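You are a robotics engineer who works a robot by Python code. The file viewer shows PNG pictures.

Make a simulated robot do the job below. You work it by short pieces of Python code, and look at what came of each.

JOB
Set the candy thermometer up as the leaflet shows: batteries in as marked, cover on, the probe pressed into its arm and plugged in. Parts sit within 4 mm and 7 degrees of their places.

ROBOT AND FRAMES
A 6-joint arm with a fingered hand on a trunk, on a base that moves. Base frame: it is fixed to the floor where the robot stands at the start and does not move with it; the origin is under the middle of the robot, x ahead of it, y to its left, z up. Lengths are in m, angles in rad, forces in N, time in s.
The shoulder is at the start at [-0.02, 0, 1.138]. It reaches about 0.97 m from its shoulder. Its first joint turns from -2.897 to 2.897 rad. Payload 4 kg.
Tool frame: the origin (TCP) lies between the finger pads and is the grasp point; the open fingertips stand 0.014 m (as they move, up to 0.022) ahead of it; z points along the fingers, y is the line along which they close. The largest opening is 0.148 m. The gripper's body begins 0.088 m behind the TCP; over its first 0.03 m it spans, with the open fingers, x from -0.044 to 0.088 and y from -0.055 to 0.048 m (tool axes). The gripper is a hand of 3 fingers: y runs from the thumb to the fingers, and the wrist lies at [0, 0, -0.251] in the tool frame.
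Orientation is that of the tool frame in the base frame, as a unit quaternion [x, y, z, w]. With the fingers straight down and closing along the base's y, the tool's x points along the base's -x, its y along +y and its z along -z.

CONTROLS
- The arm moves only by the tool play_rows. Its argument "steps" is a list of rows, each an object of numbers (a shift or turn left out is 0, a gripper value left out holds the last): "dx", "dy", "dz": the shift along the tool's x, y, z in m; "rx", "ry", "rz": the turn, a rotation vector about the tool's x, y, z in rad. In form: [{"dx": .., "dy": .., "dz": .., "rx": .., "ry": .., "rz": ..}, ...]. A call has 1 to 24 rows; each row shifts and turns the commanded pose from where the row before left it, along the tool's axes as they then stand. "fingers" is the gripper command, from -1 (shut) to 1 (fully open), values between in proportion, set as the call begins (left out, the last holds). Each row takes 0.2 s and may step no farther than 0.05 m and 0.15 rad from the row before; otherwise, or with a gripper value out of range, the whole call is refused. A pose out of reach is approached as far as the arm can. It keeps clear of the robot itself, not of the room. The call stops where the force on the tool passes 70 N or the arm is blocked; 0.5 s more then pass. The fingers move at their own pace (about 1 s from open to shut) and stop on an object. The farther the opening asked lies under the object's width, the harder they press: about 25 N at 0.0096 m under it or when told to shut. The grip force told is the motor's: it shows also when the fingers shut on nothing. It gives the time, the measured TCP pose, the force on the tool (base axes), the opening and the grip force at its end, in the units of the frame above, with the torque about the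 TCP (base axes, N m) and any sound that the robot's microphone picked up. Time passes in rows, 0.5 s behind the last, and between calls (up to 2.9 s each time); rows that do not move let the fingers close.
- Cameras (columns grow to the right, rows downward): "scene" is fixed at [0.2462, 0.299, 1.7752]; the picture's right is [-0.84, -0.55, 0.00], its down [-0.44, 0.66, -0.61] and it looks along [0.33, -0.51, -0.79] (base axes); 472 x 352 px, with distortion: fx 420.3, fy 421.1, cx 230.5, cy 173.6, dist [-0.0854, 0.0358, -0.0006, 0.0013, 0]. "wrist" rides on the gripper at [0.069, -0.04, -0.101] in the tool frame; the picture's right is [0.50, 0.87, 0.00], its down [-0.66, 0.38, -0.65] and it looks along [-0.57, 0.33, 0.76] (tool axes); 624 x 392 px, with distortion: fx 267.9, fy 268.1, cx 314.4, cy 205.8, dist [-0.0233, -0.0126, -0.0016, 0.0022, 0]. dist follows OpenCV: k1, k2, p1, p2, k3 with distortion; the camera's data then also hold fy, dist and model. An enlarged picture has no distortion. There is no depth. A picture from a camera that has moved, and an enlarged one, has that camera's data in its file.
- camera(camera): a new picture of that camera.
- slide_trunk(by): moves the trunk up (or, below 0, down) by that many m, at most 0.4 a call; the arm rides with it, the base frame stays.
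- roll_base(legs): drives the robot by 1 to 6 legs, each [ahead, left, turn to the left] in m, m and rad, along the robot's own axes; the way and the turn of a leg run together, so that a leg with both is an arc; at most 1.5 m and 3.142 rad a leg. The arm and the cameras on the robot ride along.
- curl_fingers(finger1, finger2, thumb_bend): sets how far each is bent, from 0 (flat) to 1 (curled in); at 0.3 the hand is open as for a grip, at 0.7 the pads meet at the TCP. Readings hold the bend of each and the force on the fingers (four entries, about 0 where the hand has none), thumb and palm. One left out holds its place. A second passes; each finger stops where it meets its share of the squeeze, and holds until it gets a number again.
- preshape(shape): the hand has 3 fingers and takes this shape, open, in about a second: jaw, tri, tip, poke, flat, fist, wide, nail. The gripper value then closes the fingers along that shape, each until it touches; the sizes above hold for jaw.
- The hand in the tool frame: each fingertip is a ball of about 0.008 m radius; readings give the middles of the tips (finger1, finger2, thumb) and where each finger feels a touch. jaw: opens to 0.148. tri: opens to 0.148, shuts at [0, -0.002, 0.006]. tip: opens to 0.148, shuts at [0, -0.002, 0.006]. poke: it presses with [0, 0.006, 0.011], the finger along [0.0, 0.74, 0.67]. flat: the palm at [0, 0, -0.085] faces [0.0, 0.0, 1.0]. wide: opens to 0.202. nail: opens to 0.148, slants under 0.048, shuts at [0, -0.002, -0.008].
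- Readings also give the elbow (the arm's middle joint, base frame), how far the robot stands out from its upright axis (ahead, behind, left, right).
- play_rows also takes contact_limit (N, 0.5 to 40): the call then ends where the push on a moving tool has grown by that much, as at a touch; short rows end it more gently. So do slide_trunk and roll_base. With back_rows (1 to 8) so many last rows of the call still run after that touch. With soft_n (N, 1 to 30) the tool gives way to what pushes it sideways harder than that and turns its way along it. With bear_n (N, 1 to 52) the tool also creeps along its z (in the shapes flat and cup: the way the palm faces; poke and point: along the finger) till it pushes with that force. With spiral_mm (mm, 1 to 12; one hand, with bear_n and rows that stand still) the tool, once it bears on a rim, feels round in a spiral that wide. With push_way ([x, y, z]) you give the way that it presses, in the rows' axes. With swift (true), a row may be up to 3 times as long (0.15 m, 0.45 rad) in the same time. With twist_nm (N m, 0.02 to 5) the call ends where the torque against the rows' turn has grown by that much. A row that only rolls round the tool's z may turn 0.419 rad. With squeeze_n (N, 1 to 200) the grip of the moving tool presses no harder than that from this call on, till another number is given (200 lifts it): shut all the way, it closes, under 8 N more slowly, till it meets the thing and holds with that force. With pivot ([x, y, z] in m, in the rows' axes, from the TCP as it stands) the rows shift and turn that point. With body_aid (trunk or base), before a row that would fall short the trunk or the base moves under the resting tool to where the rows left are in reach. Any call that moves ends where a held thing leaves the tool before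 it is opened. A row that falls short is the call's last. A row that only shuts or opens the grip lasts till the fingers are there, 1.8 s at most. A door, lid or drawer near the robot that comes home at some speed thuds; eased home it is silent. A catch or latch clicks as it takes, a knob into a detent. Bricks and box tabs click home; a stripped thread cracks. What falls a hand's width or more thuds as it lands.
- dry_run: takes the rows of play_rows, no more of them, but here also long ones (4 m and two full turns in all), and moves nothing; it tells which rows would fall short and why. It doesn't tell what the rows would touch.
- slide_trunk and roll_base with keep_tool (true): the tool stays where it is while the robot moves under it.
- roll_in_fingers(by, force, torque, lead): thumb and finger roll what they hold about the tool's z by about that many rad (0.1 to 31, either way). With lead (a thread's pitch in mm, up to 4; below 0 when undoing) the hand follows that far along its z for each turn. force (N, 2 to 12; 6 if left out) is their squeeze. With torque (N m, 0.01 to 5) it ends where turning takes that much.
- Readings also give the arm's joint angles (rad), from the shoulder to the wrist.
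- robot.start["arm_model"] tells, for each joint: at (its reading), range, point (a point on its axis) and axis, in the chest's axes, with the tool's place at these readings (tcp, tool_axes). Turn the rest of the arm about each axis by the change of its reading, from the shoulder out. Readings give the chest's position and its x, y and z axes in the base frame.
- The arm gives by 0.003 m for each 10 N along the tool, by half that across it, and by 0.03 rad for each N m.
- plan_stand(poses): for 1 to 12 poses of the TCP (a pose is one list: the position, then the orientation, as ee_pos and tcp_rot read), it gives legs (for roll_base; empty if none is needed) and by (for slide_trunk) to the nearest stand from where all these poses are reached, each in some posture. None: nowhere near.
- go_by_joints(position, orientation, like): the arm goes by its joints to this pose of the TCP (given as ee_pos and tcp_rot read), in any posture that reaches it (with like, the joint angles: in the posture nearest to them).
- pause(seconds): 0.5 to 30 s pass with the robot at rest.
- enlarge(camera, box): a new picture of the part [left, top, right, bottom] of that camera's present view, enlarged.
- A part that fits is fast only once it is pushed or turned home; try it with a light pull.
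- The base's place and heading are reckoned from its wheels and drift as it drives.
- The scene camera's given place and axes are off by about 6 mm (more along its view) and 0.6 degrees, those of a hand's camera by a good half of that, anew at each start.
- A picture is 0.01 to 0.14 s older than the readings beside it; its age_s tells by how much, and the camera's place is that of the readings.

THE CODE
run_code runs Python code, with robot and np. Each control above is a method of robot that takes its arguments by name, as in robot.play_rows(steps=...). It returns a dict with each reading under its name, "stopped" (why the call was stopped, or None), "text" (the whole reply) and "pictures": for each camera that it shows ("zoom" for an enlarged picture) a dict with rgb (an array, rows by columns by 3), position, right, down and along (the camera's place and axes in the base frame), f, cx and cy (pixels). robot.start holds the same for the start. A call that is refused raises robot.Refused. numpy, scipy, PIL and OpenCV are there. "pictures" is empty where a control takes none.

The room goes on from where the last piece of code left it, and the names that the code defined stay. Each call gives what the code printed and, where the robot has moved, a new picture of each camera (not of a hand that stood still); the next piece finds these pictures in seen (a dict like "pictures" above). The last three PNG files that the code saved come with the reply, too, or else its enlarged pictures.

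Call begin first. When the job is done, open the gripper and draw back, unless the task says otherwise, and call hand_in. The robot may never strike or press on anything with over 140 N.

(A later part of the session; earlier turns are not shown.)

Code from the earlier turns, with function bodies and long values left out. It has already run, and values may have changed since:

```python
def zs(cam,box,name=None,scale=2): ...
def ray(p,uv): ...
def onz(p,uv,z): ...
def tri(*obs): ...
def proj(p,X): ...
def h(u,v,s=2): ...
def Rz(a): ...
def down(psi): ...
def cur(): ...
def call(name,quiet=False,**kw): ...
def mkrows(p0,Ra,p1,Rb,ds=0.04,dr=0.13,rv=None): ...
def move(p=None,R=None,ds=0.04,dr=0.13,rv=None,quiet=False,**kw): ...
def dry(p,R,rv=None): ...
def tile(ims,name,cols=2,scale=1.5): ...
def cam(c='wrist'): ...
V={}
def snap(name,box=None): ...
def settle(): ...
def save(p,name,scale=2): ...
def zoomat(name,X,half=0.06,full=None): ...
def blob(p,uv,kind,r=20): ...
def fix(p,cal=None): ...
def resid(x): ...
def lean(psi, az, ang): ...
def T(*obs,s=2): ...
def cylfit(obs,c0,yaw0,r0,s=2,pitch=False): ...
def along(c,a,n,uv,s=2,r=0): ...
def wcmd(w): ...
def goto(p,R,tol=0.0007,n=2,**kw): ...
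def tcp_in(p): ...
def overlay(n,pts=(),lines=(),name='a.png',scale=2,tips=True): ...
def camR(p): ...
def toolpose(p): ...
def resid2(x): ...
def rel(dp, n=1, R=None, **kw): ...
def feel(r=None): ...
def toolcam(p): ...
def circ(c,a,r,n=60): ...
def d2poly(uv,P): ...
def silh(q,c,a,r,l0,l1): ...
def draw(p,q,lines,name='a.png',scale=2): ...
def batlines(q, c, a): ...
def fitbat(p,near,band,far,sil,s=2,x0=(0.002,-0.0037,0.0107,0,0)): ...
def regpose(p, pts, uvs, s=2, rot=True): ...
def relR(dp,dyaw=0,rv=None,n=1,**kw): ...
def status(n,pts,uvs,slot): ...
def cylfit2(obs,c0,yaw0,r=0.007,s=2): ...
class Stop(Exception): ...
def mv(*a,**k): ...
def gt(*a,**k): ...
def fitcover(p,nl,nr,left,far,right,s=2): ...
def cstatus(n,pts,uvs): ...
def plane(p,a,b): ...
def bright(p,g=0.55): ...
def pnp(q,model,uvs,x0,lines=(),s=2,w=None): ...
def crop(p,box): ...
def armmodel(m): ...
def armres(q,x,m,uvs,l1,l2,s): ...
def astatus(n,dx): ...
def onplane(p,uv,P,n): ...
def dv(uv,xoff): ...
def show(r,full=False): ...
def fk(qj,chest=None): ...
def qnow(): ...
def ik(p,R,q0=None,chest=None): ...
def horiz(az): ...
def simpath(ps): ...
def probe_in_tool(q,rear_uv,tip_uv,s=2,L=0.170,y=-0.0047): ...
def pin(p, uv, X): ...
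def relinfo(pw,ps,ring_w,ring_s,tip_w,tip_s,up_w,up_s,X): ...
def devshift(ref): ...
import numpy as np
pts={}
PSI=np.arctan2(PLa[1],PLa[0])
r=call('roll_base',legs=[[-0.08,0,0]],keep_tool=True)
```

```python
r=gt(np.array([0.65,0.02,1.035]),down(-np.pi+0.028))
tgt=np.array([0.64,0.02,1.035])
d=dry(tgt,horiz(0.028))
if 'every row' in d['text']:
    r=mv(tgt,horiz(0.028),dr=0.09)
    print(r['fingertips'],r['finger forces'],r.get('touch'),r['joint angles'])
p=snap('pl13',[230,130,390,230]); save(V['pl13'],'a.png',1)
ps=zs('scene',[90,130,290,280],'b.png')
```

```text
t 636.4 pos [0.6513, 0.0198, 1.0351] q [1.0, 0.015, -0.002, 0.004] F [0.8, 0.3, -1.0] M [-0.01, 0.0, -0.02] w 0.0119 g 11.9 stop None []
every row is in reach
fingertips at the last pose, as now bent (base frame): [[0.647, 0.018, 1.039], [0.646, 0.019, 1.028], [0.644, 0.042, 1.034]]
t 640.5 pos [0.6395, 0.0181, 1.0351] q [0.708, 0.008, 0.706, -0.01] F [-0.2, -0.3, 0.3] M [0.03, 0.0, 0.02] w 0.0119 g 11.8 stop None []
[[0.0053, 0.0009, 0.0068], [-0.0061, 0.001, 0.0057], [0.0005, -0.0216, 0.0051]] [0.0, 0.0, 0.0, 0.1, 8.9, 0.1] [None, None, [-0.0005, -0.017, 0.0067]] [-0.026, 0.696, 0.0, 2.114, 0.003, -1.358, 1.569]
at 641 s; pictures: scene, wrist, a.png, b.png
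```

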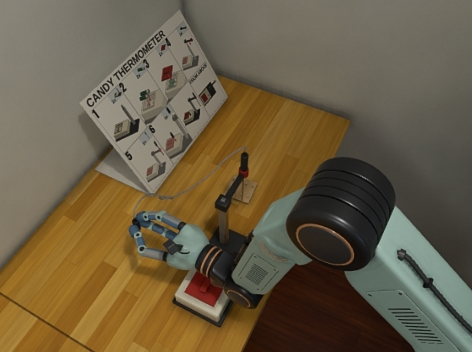

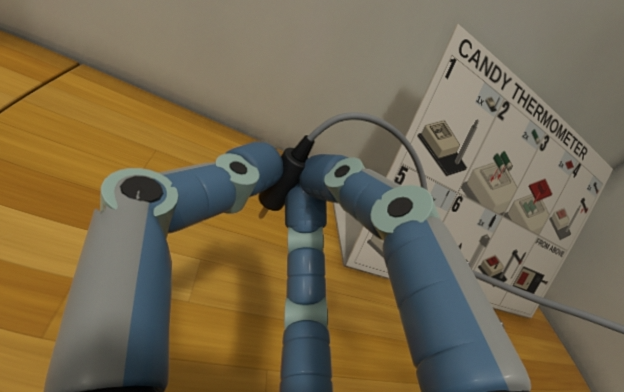

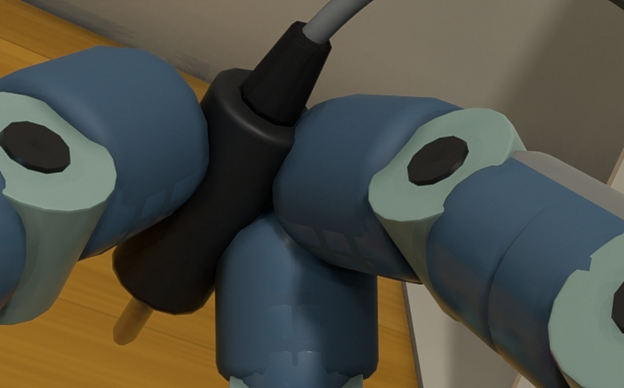

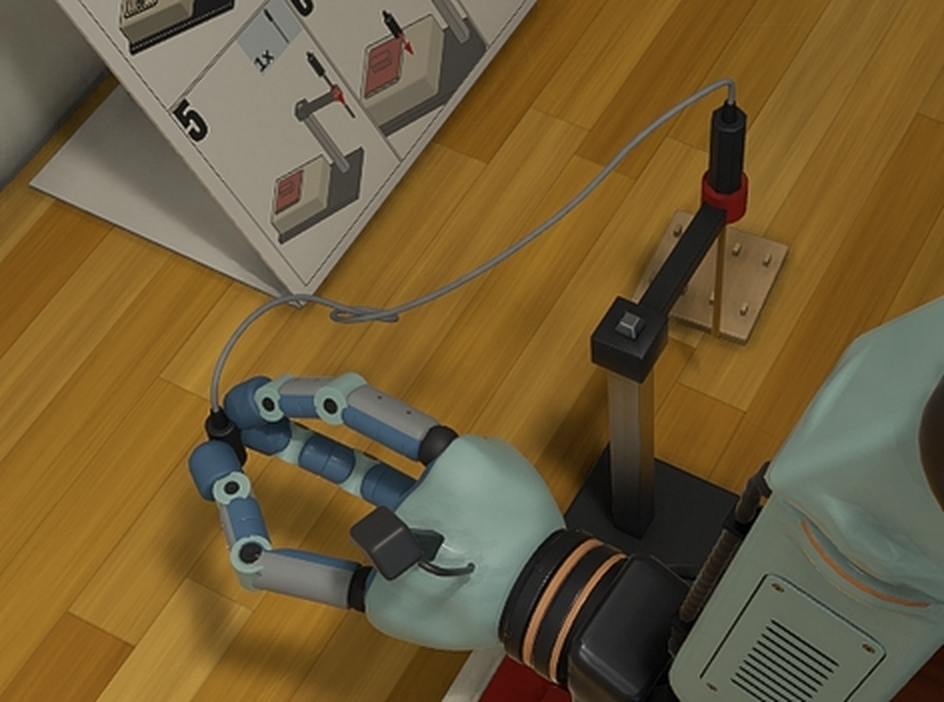

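```python
way=[(np.array([0.56,0.02,1.035]),horiz(0.2)),(np.array([0.49,-0.005,1.03]),horiz(0.5)),(np.array([0.466,-0.047,1.02]),horiz(0.55))]
simpath(way+[(np.array([0.466,-0.047,0.953]),horiz(0.55))])
for p_,R_ in way[:2]:
    r=mv(p_,R_,ds=0.02,dr=0.07)
print(r['fingertips'],r['finger forces'],r.get('touch'),r['joint angles'])
ps=zs('scene',[130,130,330,280],'b.png')
```

```text
[ 0.09  0.65  2.34 -0.29 -1.55  1.59] maxstep 0.02 err 0.0
[ 0.4   0.67  2.4  -0.89 -1.63  1.57] maxstep 0.04 err 0.0
[ 0.56  0.71  2.36 -1.11 -1.64  1.57] maxstep 0.02 err 0.0
[ 0.55  0.92  2.27 -1.11 -1.69  1.47] maxstep 0.02 err 0.0
t 642.1 pos [0.5606, 0.0222, 1.0357] q [0.703, 0.068, 0.704, -0.068] F [0.9, -0.4, -0.2] M [-0.01, -0.01, 0.01] w 0.0119 g 11.7 stop None []
t 643.6 pos [0.4896, -0.0048, 1.0287] q [0.685, 0.176, 0.684, -0.178] F [-0.8, -0.1, 0.4] M [0.0, 0.02, -0.01] w 0.0114 g 11.9 stop None []
[[0.0053, 0.0009, 0.0068], [-0.0061, 0.001, 0.0057], [0.0005, -0.0216, 0.0051]] [0.0, 0.0, 0.0, 0.0, 8.8, 0.0] [None, None, [0.0002, -0.0169, 0.0075]] [0.407, 0.668, 0.0, 2.398, -0.906, -1.63, 1.574]
at 644 s; pictures: scene, wrist, b.png
```

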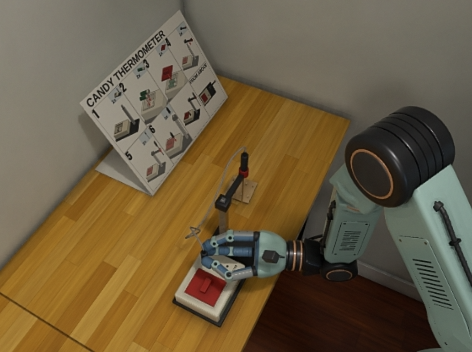

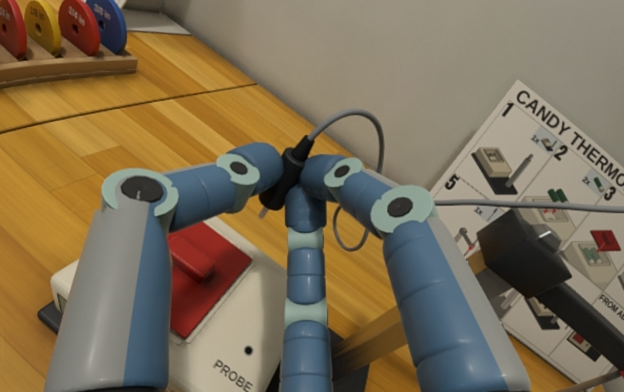

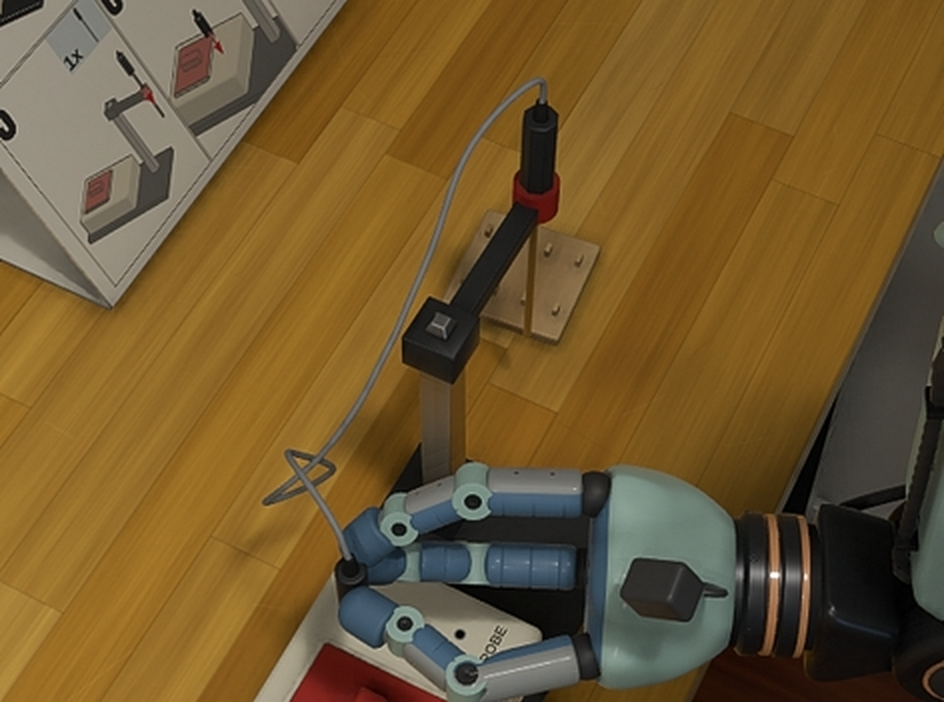

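```python
p=snap('pl14',[230,130,390,230]); save(V['pl14'],'a.png',2)
p=snap('so1',[200,320,312,390]); save(V['so1'],'c.png',1.5)
ps=zs('scene',[188,232,240,271],'b.png'); V['pl14s']=ps
print(V['pl14'].keys())
```

```text
dict_keys(['position', 'right', 'down', 'along', 'f', 'cx', 'cy', 'age_s', 'rgb', 'tp', 'tR'])
at 644 s; pictures: a.png, c.png, b.png
```

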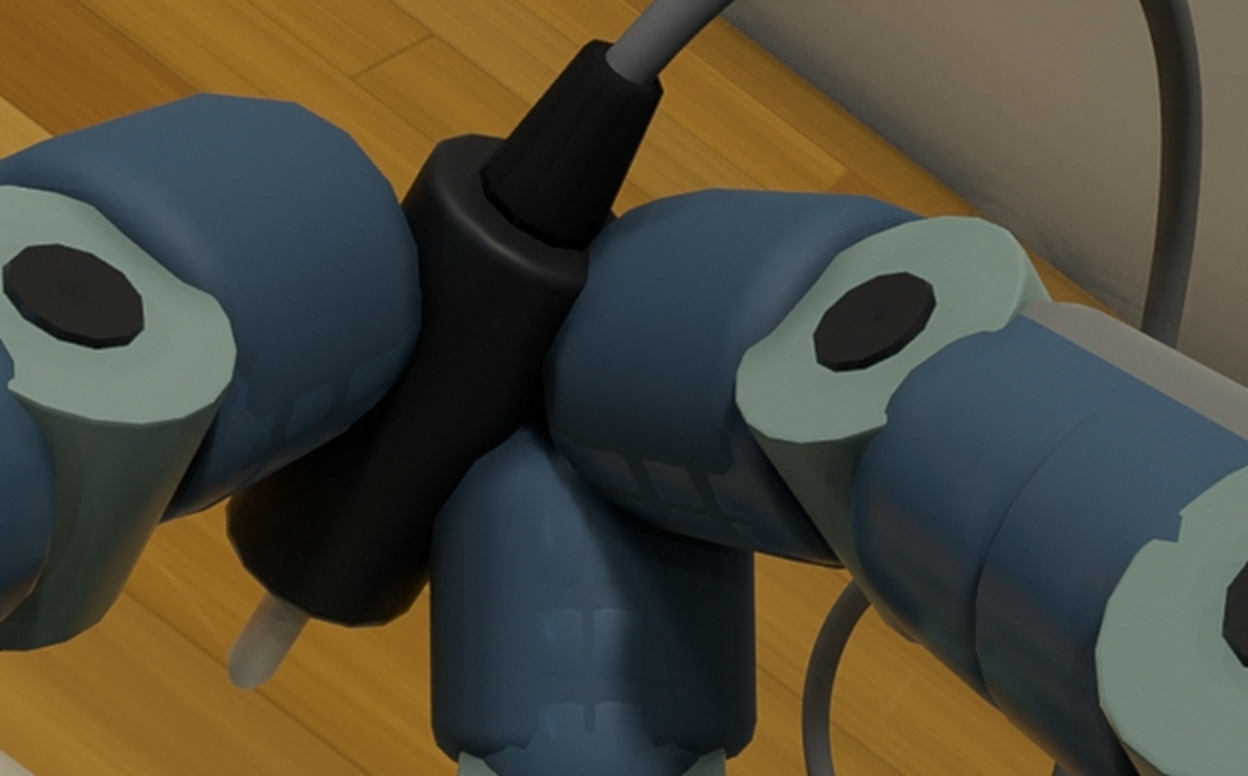

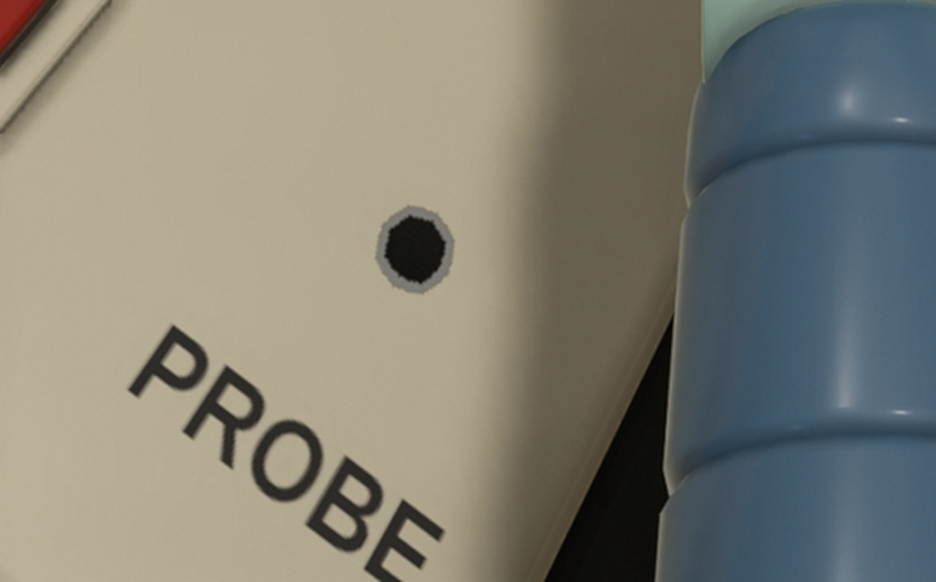

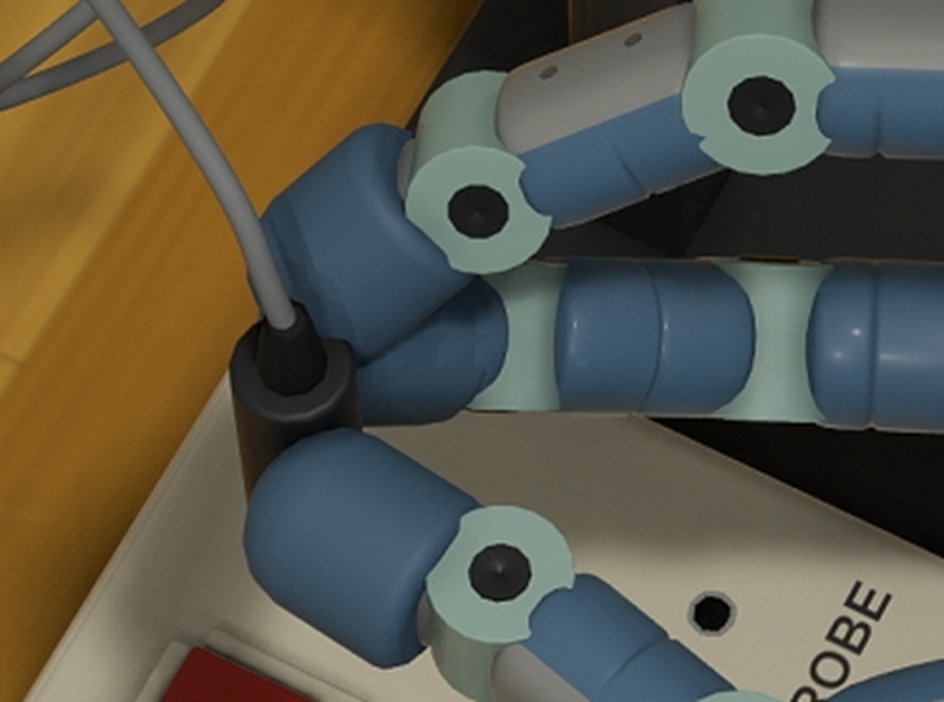

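```python
p,R=cur()
pw=fix(V['pl14']); ps=V['pl14s']
def rd(P,uv,s=2):
    o,d=ray(P,h(uv[0],uv[1],s)); return np.array(o),np.array(d)
o,d1=rd(pw,(248,668)); _,d2=rd(pw,(630,68)); nw=np.cross(d1,d2); nw/=np.linalg.norm(nw)
os_,l1=rd(ps,(231,375)); _,l2=rd(ps,(246,495)); _,r1=rd(ps,(355,358)); _,r2=rd(ps,(361,425)); _,t1=rd(ps,(283,320)); _,t2=rd(ps,(292,372))
def nn(a,b): n=np.cross(a,b); return n/np.linalg.norm(n)
for nm,n in (('left',nn(l1,l2)),('right',nn(r1,r2)),('relief',nn(t1,t2))):
    a=np.cross(nw,n); a/=np.linalg.norm(a); a*=-np.sign(a[2]); print(nm,a,R.inv().apply(a))
# table-time pose in tool frame
P8=fix(V['pl8'])
for k,uv in dict(tip=(241,674),rel=(622,78)).items():
    v=onz(P8,h(*uv),0.8895); print(k,V['pl8']['tR'].inv().apply(v-V['pl8']['tp']))
# socket
so=fix(V['so1']); S1=onz(so,h(415,249,1.5),0.9315); print('socket wrist',S1,'scene',onz(ps,h(713,612),0.9315))
# lengths from table survey
print(np.linalg.norm(pts['tip']-pts['rel']))
for zt in (0.005,0.007,0.009,0.011):
    ot=R.inv().apply(o-p); a1=R.inv().apply(d1); a2=R.inv().apply(d2)
    X1=ot+a1*(zt-ot[2])/a1[2]; X2=ot+a2*(zt-ot[2])/a2[2]; print(zt,X1,X2,np.linalg.norm(X1-X2))
```

```text
left [-0.0115  0.0122 -0.9999] [-0.9999 -0.0131 -0.0035]
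right [-0.0077  0.0132 -0.9999] [-0.9999 -0.0122  0.0004]
relief [-0.0431  0.0034 -0.9991] [-0.9992 -0.0208 -0.0354]
tip [-0.0323 -0.0118  0.0073]
rel [ 0.0196 -0.0111  0.0072]
socket wrist [ 0.4661 -0.035   0.9315] scene [ 0.4687 -0.0271  0.9315]
0.051625867754275336
0.005 [-0.0302 -0.0108  0.005 ] [ 0.021  -0.0101  0.005 ] 0.05122466478852128
0.007 [-0.0321 -0.0103  0.007 ] [ 0.0201 -0.0097  0.007 ] 0.05221858094347111
0.009 [-0.034  -0.0099  0.009 ] [ 0.0192 -0.0092  0.009 ] 0.05321249709842094
0.011 [-0.0359 -0.0094  0.011 ] [ 0.0184 -0.0087  0.011 ] 0.05420641325337076
at 644 s; pictures: none, as the robot has not moved
```

```python
from scipy.spatial.transform import Rotation as Rot
TIPt=np.array([-0.0335,-0.0105,0.0065]); AXt=np.array([-1,-0.013,0.0]); AXt/=np.linalg.norm(AXt)
def Rplug(az):
    R0=horiz(az); a=R0.apply(AXt); rv=np.cross(a,[0,0,-1.0])
    return Rot.from_rotvec(rv)*R0
RP=Rplug(0.6)
SK=S1.copy()
def over(hh,dx=0,dy=0): return SK+np.array([dx,dy,hh])-RP.apply(TIPt)
r=mv(over(0.055),RP,ds=0.02,dr=0.07)
r=mv(over(0.020),RP,ds=0.01,contact_limit=4)
r=gt(over(0.008),RP,contact_limit=3)
print(r['joint angles'],r['finger forces'])
p=snap('pl15',[200,130,360,230]); 
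p=snap('pl16',[210,185,306,245]); save(V['pl16'],'a.png',2)
ps=zs('scene',[208,236,256,272],'b.png'); V['pl16s']=ps
```

```text
t 644.7 pos [0.4669, -0.048, 1.0208] q [0.674, 0.214, 0.678, -0.2] F [0.6, -0.1, 0.2] M [0.04, -0.03, -0.02] w 0.0113 g 12.0 stop None []
t 646.6 pos [0.4668, -0.0471, 0.9843] q [0.673, 0.216, 0.676, -0.208] F [-0.5, -0.3, 0.6] M [0.0, -0.01, -0.03] w 0.0113 g 12.1 stop None []
t 648.6 pos [0.4657, -0.0477, 0.9737] q [0.674, 0.212, 0.677, -0.204] F [0.0, 0.1, 0.1] M [0.03, -0.04, 0.04] w 0.0113 g 12.9 stop None []
[0.574, 0.857, 0.0, 2.271, -1.171, -1.667, 1.503] [0.0, 0.0, 0.0, 0.1, 8.8, 0.1]
at 649 s; pictures: scene, wrist, a.png, b.png
```

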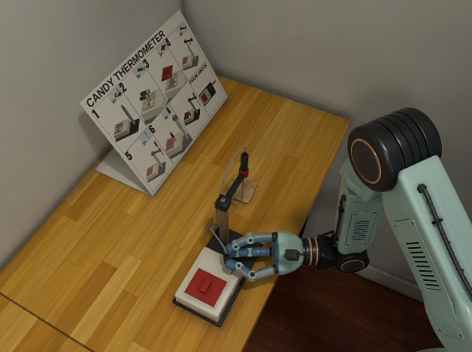

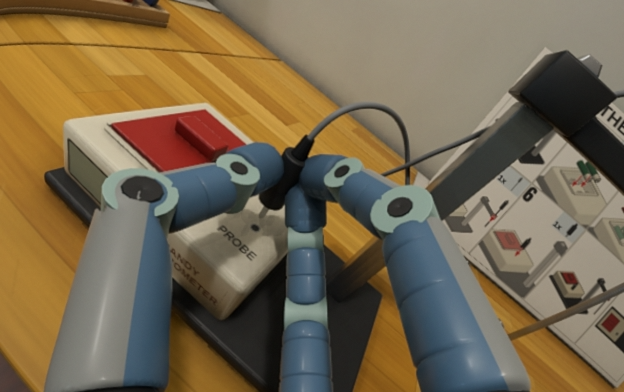

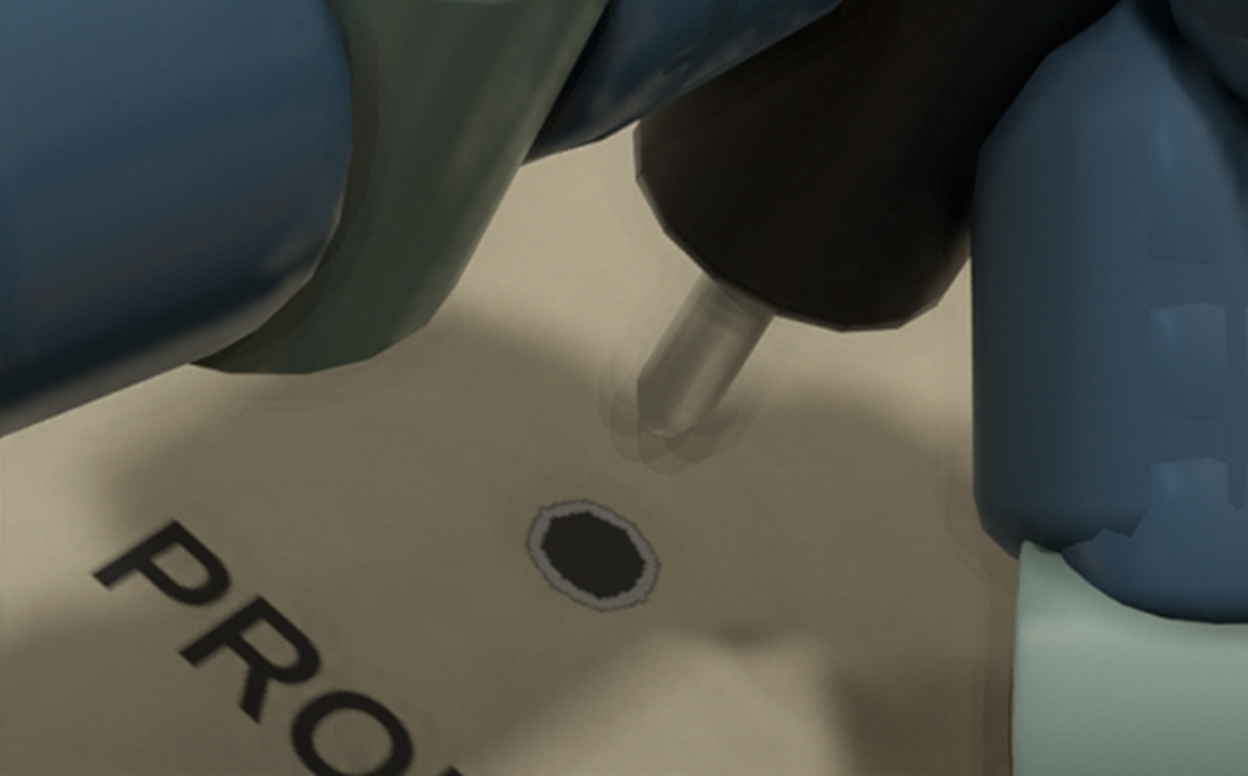

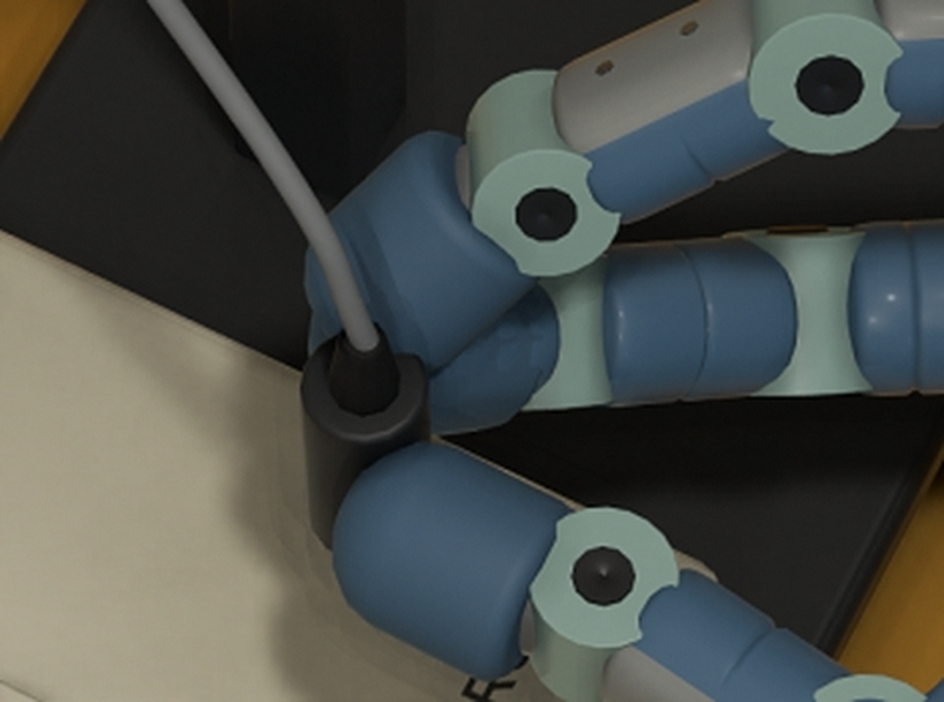

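```python
def align(wn,sock_uv,tip_uv,sn,rear_uv):
    P=fix(V[wn]); p,R=V[wn]['tp'],V[wn]['tR']
    Sw=onz(P,h(*sock_uv),0.9315)
    o,d=rd(P,tip_uv); ot=R.inv().apply(o-p); dt=R.inv().apply(d)
    Xt=ot+dt*(TIPt[2]-ot[2])/dt[2]; Xw=p+R.apply(Xt)
    print('socket',Sw,'tip centre (tool)',Xt,'tip-socket',Xw-Sw,'in tool axes',R.inv().apply(Xw-Sw))
    Ss=onz(V['pl14s'],h(713,612),0.9315)
    Rs=onz(V[sn],h(*rear_uv),Xw[2]+0.042)
    print('scene rear - socket',Rs-Ss,'in tool axes',R.inv().apply(Rs-Ss),' axis',R.apply(AXt))
    return Sw,Xw
Sw,Xw=align('pl16',(594,555),(670,400),'pl16s',(364.5,387))
print(T(('pl16',(594,555)),('so1',(415*2/1.5,249*2/1.5))))
```

```text
socket [ 0.4659 -0.0356  0.9315] tip centre (tool) [-0.0316 -0.0112  0.0065] tip-socket [-0.0009  0.0005  0.0104] in tool axes [ 0.0104 -0.0008 -0.0004]
scene rear - socket [0.0006 0.0022 0.0524] in tool axes [ 0.0524 -0.0009  0.0018]  axis [ 0.0001  0.0012 -1.    ]
(array([ 0.4668, -0.0352,  0.9305]), array([0.0002, 0.0002]))
at 649 s; pictures: none, as the robot has not moved
```

```python
p,R=cur()
P0=p+R.apply([0,0.0005,-0.0012])
r=gt(P0+np.array([0,0,-0.004]),RP,tol=0.0004)
r=rel([0,0,-0.008],n=8,contact_limit=2.5)
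print(r['finger forces'],r['fingertips'])
p=snap('pl17',[210,185,306,245]); save(V['pl17'],'a.png',2)
ps=zs('scene',[208,236,256,272],'b.png'); V['pl17s']=ps
```

```text
t 650.3 pos [0.4656, -0.0493, 0.9705] q [0.674, 0.215, 0.676, -0.207] F [0.0, 0.8, -0.1] M [0.01, 0.05, -0.02] w 0.0113 g 12.3 stop None []
t 652.3 pos [0.4649, -0.0489, 0.9632] q [0.676, 0.217, 0.673, -0.207] F [-0.4, 0.1, 1.0] M [-0.02, -0.01, 0.03] w 0.0113 g 12.1 stop None []
[0.0, 0.0, 0.0, 0.0, 8.6, 0.0] [[0.0053, 0.0009, 0.0068], [-0.0061, 0.001, 0.0057], [0.0005, -0.0216, 0.0051]]
at 652 s; pictures: scene, wrist, a.png, b.png
```

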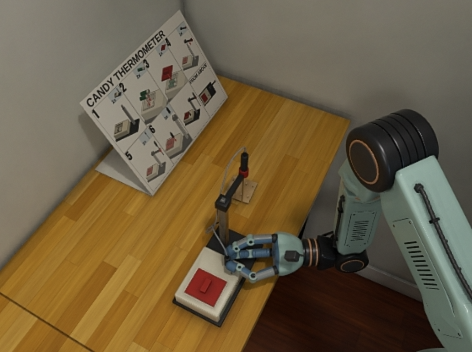

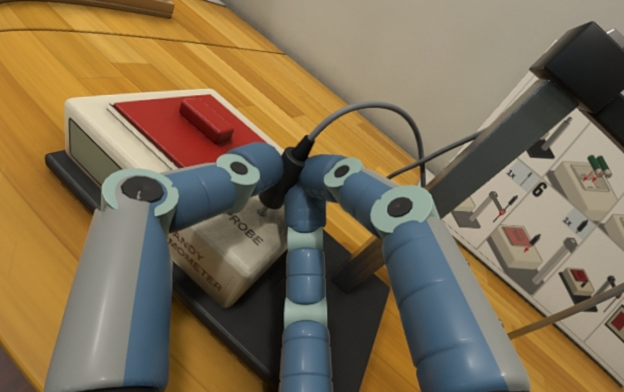

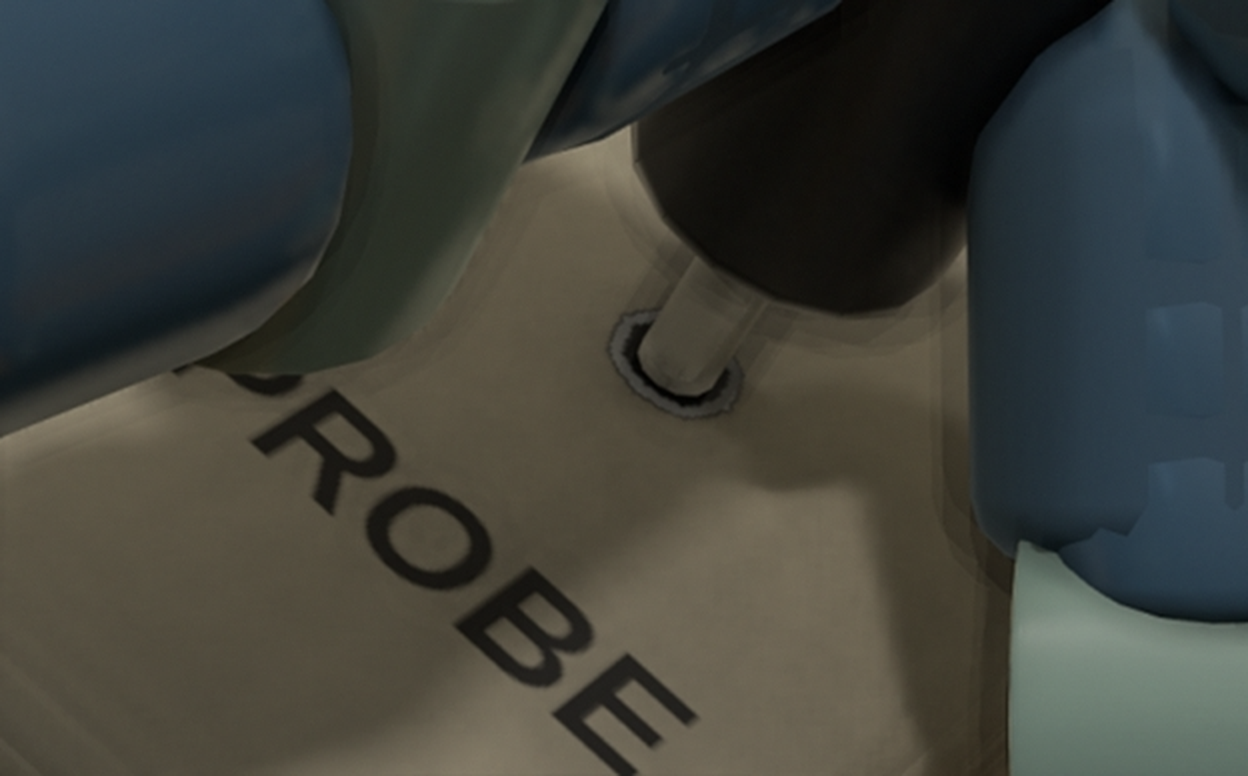

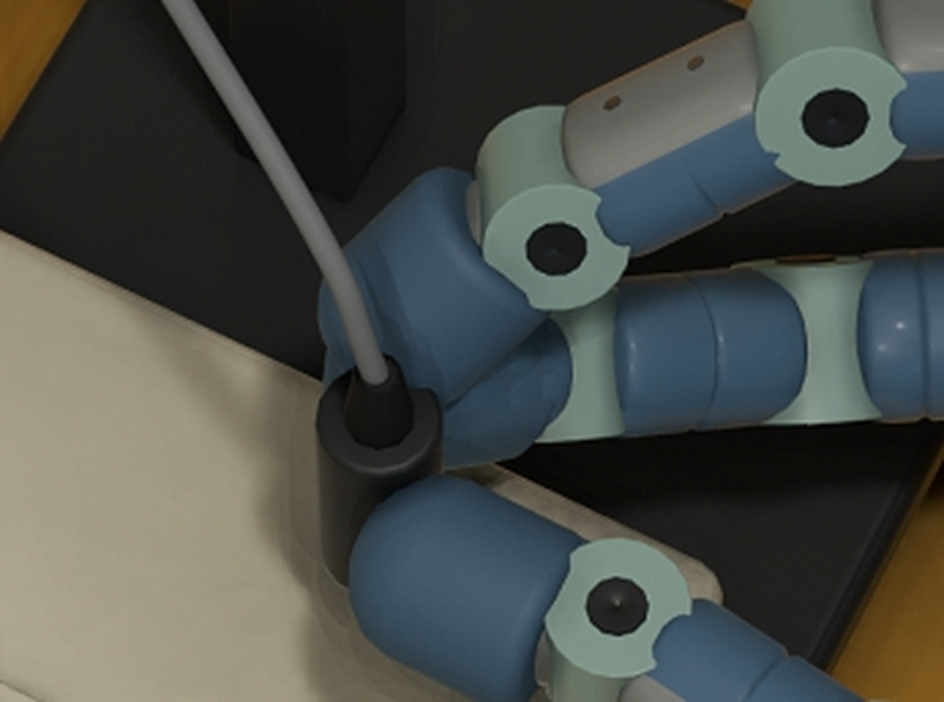

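```python
p,R=cur()
r=rel(R.apply([0,0,0.0004])+np.array([0,0,-0.002]),n=2,contact_limit=5)
r=rel([0,0,-0.011],n=11,contact_limit=5)
print(r['text'])
p=snap('pl18',[200,130,360,230]); save(V['pl18'],'a.png',2)
ps=zs('scene',[208,236,256,272],'b.png'); V['pl18s']=ps
```

```text
t 653.0 pos [0.4639, -0.0487, 0.9609] q [0.676, 0.215, 0.674, -0.205] F [0.1, 0.5, 2.0] M [0.02, -0.01, -0.01] w 0.0113 g 12.3 stop None []
t 655.9 pos [0.4638, -0.0507, 0.9522] q [0.676, 0.216, 0.673, -0.208] F [-2.3, -2.2, 2.1] M [-0.04, 0.0, 0.04] w 0.0091 g 5.3 stop stopped in row 11: the force on the tool changed by as much as was asked; the commanded pose now lies on the row's line, as far along as the tool got []
time: 655.9
ee_pos: [0.4638, -0.0507, 0.9522]
tcp_rot: [0.676, 0.216, 0.673, -0.208]
ft_force: [-2.3, -2.2, 2.1]
moment: [-0.04, 0.0, 0.04]
gripper_width: 0.0091
grip_force: 5.3
shape: jaw
bend: [0.71, 0.71, 0.63]
finger forces: [0.0, 0.0, 0.1, 0.0, 2.6, 0.0]
fingertips: [[0.0055, -0.001, 0.0066], [-0.0047, 0.0007, 0.0059], [0.0004, -0.0173, 0.0043]]
touch: [-, -, [-0.0029, -0.0169, 0.0108]]
joint angles: [0.583, 0.916, 0.0, 2.232, -1.19, -1.665, 1.484]
elbow: [0.2699, -0.1731, 1.2991]
joints allow a turn about the tool's z of: [1.396, -4.363]
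trunk travel left (down, up): [-0.285, 0.032]
robot x, y, heading: [0.0032, 0.0017, -0.003]
stands out: [0.48, 0.27, 0.357, 0.262]
chest position: [-0.0507, 0.0005, 1.1405]
chest axes: [[0.9927, 0.0028, -0.1204], [-0.0028, 1.0, 0.0002], [0.1204, 0.0001, 0.9927]]
stopped in row 11: the force on the tool changed by as much as was asked; the commanded pose now lies on the row's line, as far along as the tool got
at 656 s; pictures: scene, wrist, a.png, b.png
```

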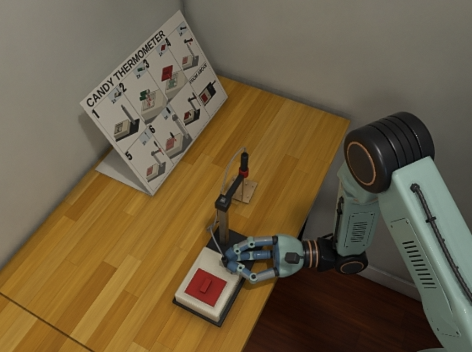

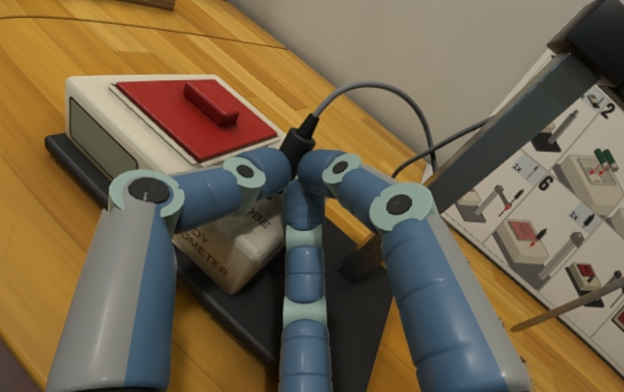

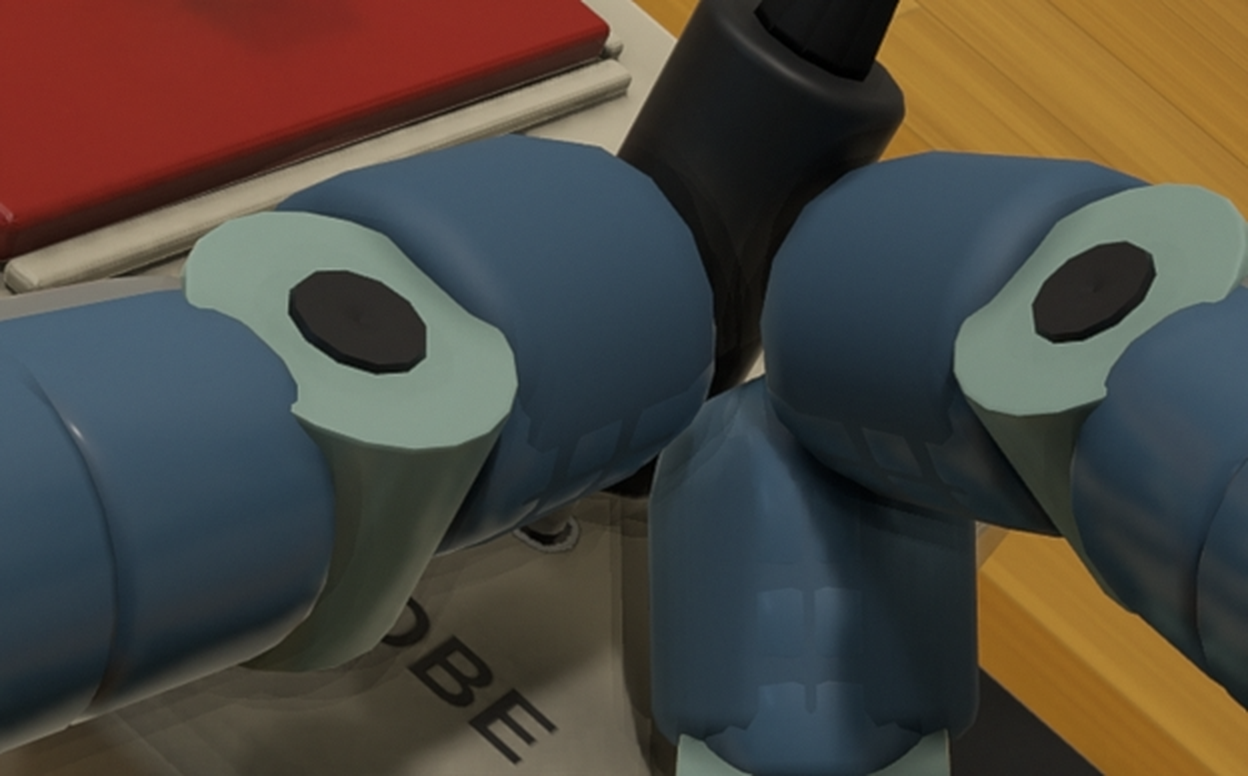

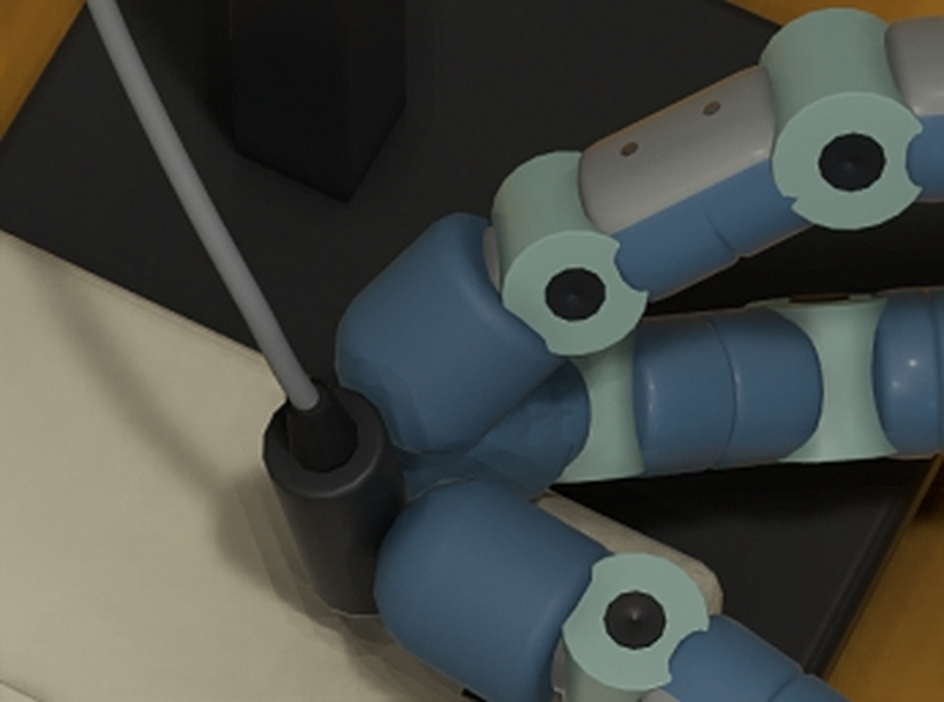

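```python
p=snap('pl19',[230,100,390,200]); save(V['pl19'],'a.png',2)
p=snap('pl20',[245,175,309,215]); save(bright(V['pl20']) if isinstance(bright(V['pl20']),dict) else V['pl20'],'c.png',1.5)
ps=zs('scene',[214,248,246,272],'b.png'); V['pl19s']=ps
r=call('pause',seconds=0.5); print(r['mean force'],r['finger forces'],r['fingertips'],r.get('touch'))
```

```text
t 656.4 pos [0.4638, -0.0507, 0.9522] q [0.676, 0.216, 0.673, -0.206] F [-2.2, -1.4, 1.6] M [-0.01, 0.0, 0.07] w 0.0091 g 5.1 stop None []
[-1.79, -2.78, 1.14] [0.1, 0.0, 0.0, 0.1, 2.4, 0.0] [[0.0055, -0.001, 0.0066], [-0.0047, 0.0007, 0.0059], [0.0004, -0.0173, 0.0043]] [None, None, [-0.0031, -0.0173, 0.0109]]
at 656 s; pictures: scene, wrist, a.png, c.png, b.png
```

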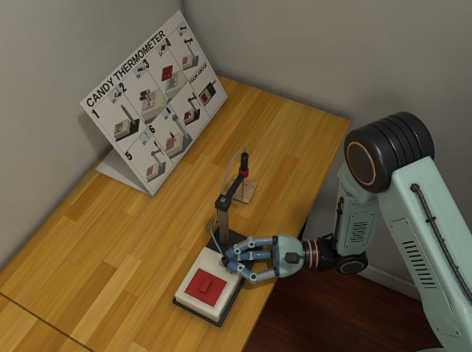

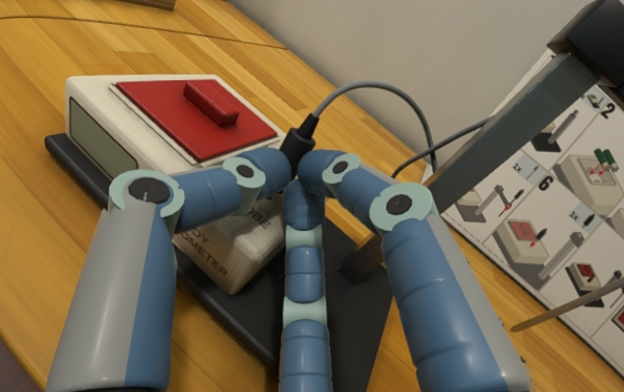

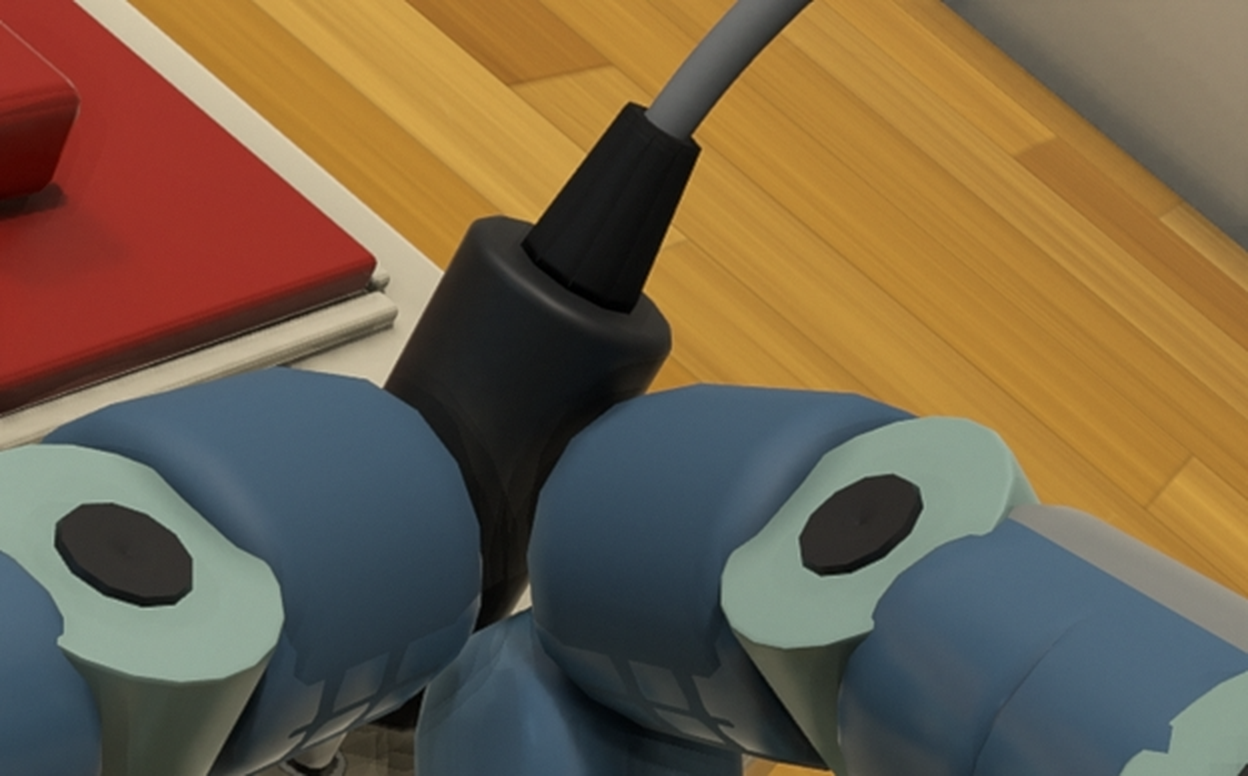

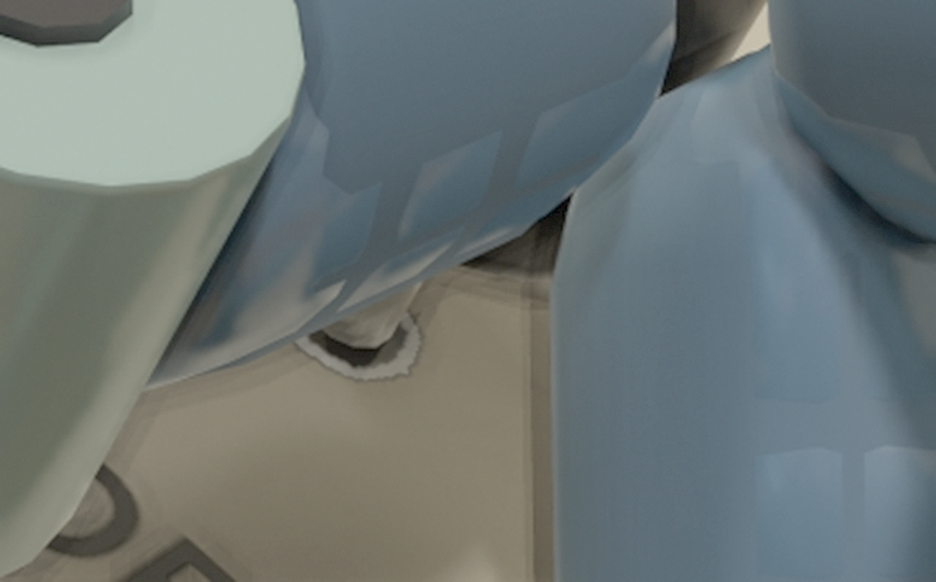

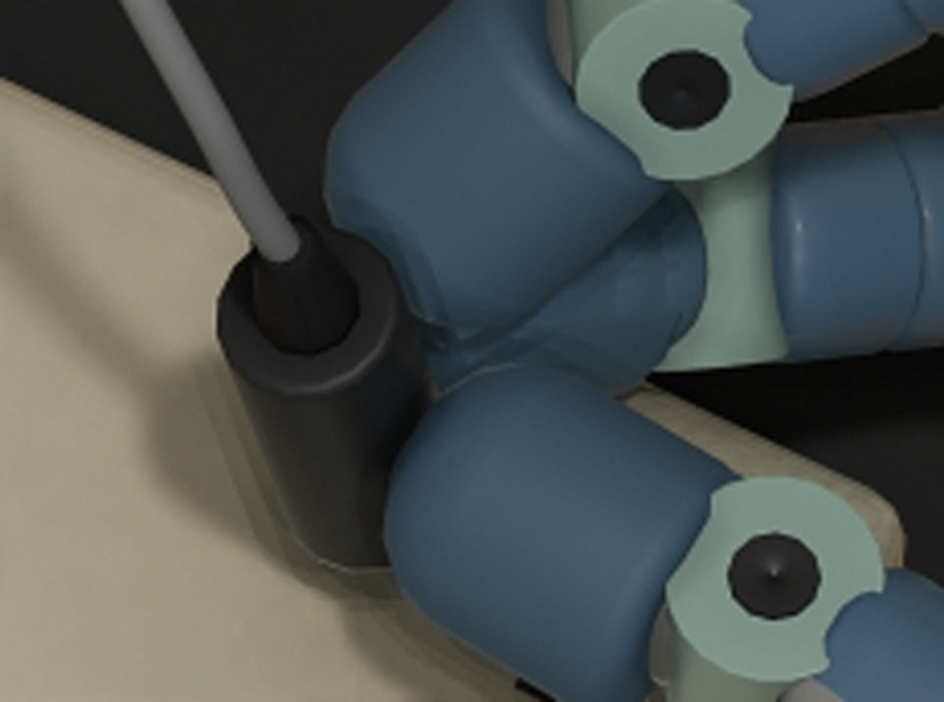

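```python
Ss=onz(V['pl14s'],h(713,612),0.9305); Sw=onz(fix(V['pl20']),h(358,335,1.5),0.9305); print(Ss,Sw)
def shifted(P,dv):
    Q=dict(P); Q['position']=np.array(P['position'])+dv; return Q
def tri2(wn,uvw,sn,uvs,Sw=Sw,Ss=Ss):
    o1,d1=rd(fix(V[wn]),uvw); o2,d2=rd(V[sn],uvs); o2=o2+Sw-Ss
    A=np.stack([d1,-d2],1); t=np.linalg.lstsq(A,o2-o1,rcond=None)[0]
    X1=o1+t[0]*d1; X2=o2+t[1]*d2
    return (X1+X2)/2, np.linalg.norm(X1-X2)
p,R=cur()
for nm,uw,us in (('relief top',(668,126),(282,250)),('rear face',(578,280),(306,308))):
    X,e=tri2('pl19',uw,'pl19s',us); v=X-Sw
    print(nm,X,e,'from socket',v,np.linalg.norm(v),'tilt',np.degrees(np.arctan2(np.hypot(*v[:2]),v[2])),'tool',R.inv().apply(X-p))
print('socket in tool',R.inv().apply(Sw-p))
```

```text
[ 0.4689 -0.0275  0.9305] [ 0.4669 -0.0361  0.9305]
relief top [ 0.4734 -0.0313  0.9775] 7.46884751882571e-05 from socket [0.0065 0.0048 0.047 ] 0.04767623379105071 tilt 9.708527075399664 tool [ 0.0256 -0.0101  0.0187]
rear face [ 0.4721 -0.0323  0.9674] 0.0005605745418856381 from socket [0.0052 0.0038 0.0369] 0.037421341863822274 tilt 9.886992401221114 tool [ 0.0154 -0.0102  0.0172]
socket in tool [-0.0215 -0.0105  0.011 ]
at 656 s; pictures: none, as the robot has not moved
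```

```python
r=call('curl_fingers',thumb_bend=0.57)
print(r['fingertips'],r['finger forces'])
p,R=cur()
r=rel(R.apply([0.001,0.003,0]),n=3)
print(r['fingertips'],r['finger forces'])
p=snap('pl21',[205,110,365,210]); save(V['pl21'],'a.png',2)
ps=zs('scene',[214,248,246,272],'b.png'); V['pl21s']=ps
```

```text
t 657.2 pos [0.4639, -0.0516, 0.9512] q [0.677, 0.216, 0.673, -0.205] F [-0.4, -2.7, 2.2] M [-0.06, 0.0, 0.01] w 0.0171 g 0.1 stop None []
[[0.0055, -0.001, 0.0066], [-0.0047, 0.0007, 0.0059], [-0.0003, -0.0314, 0.0055]] [0.1, 0.1, 0.0, 0.1, 0.0, 0.0]
t 658.0 pos [0.4665, -0.0517, 0.9522] q [0.676, 0.215, 0.674, -0.207] F [0.1, 0.0, -1.3] M [0.01, 0.01, -0.03] w 0.0183 g 0.0 stop None []
[[0.0055, -0.001, 0.0066], [-0.0051, -0.0005, 0.006], [-0.0002, -0.034, 0.0063]] [0.0, 0.1, 0.0, 0.0, 0.0, 0.1]
at 658 s; pictures: scene, wrist, a.png, b.png
```

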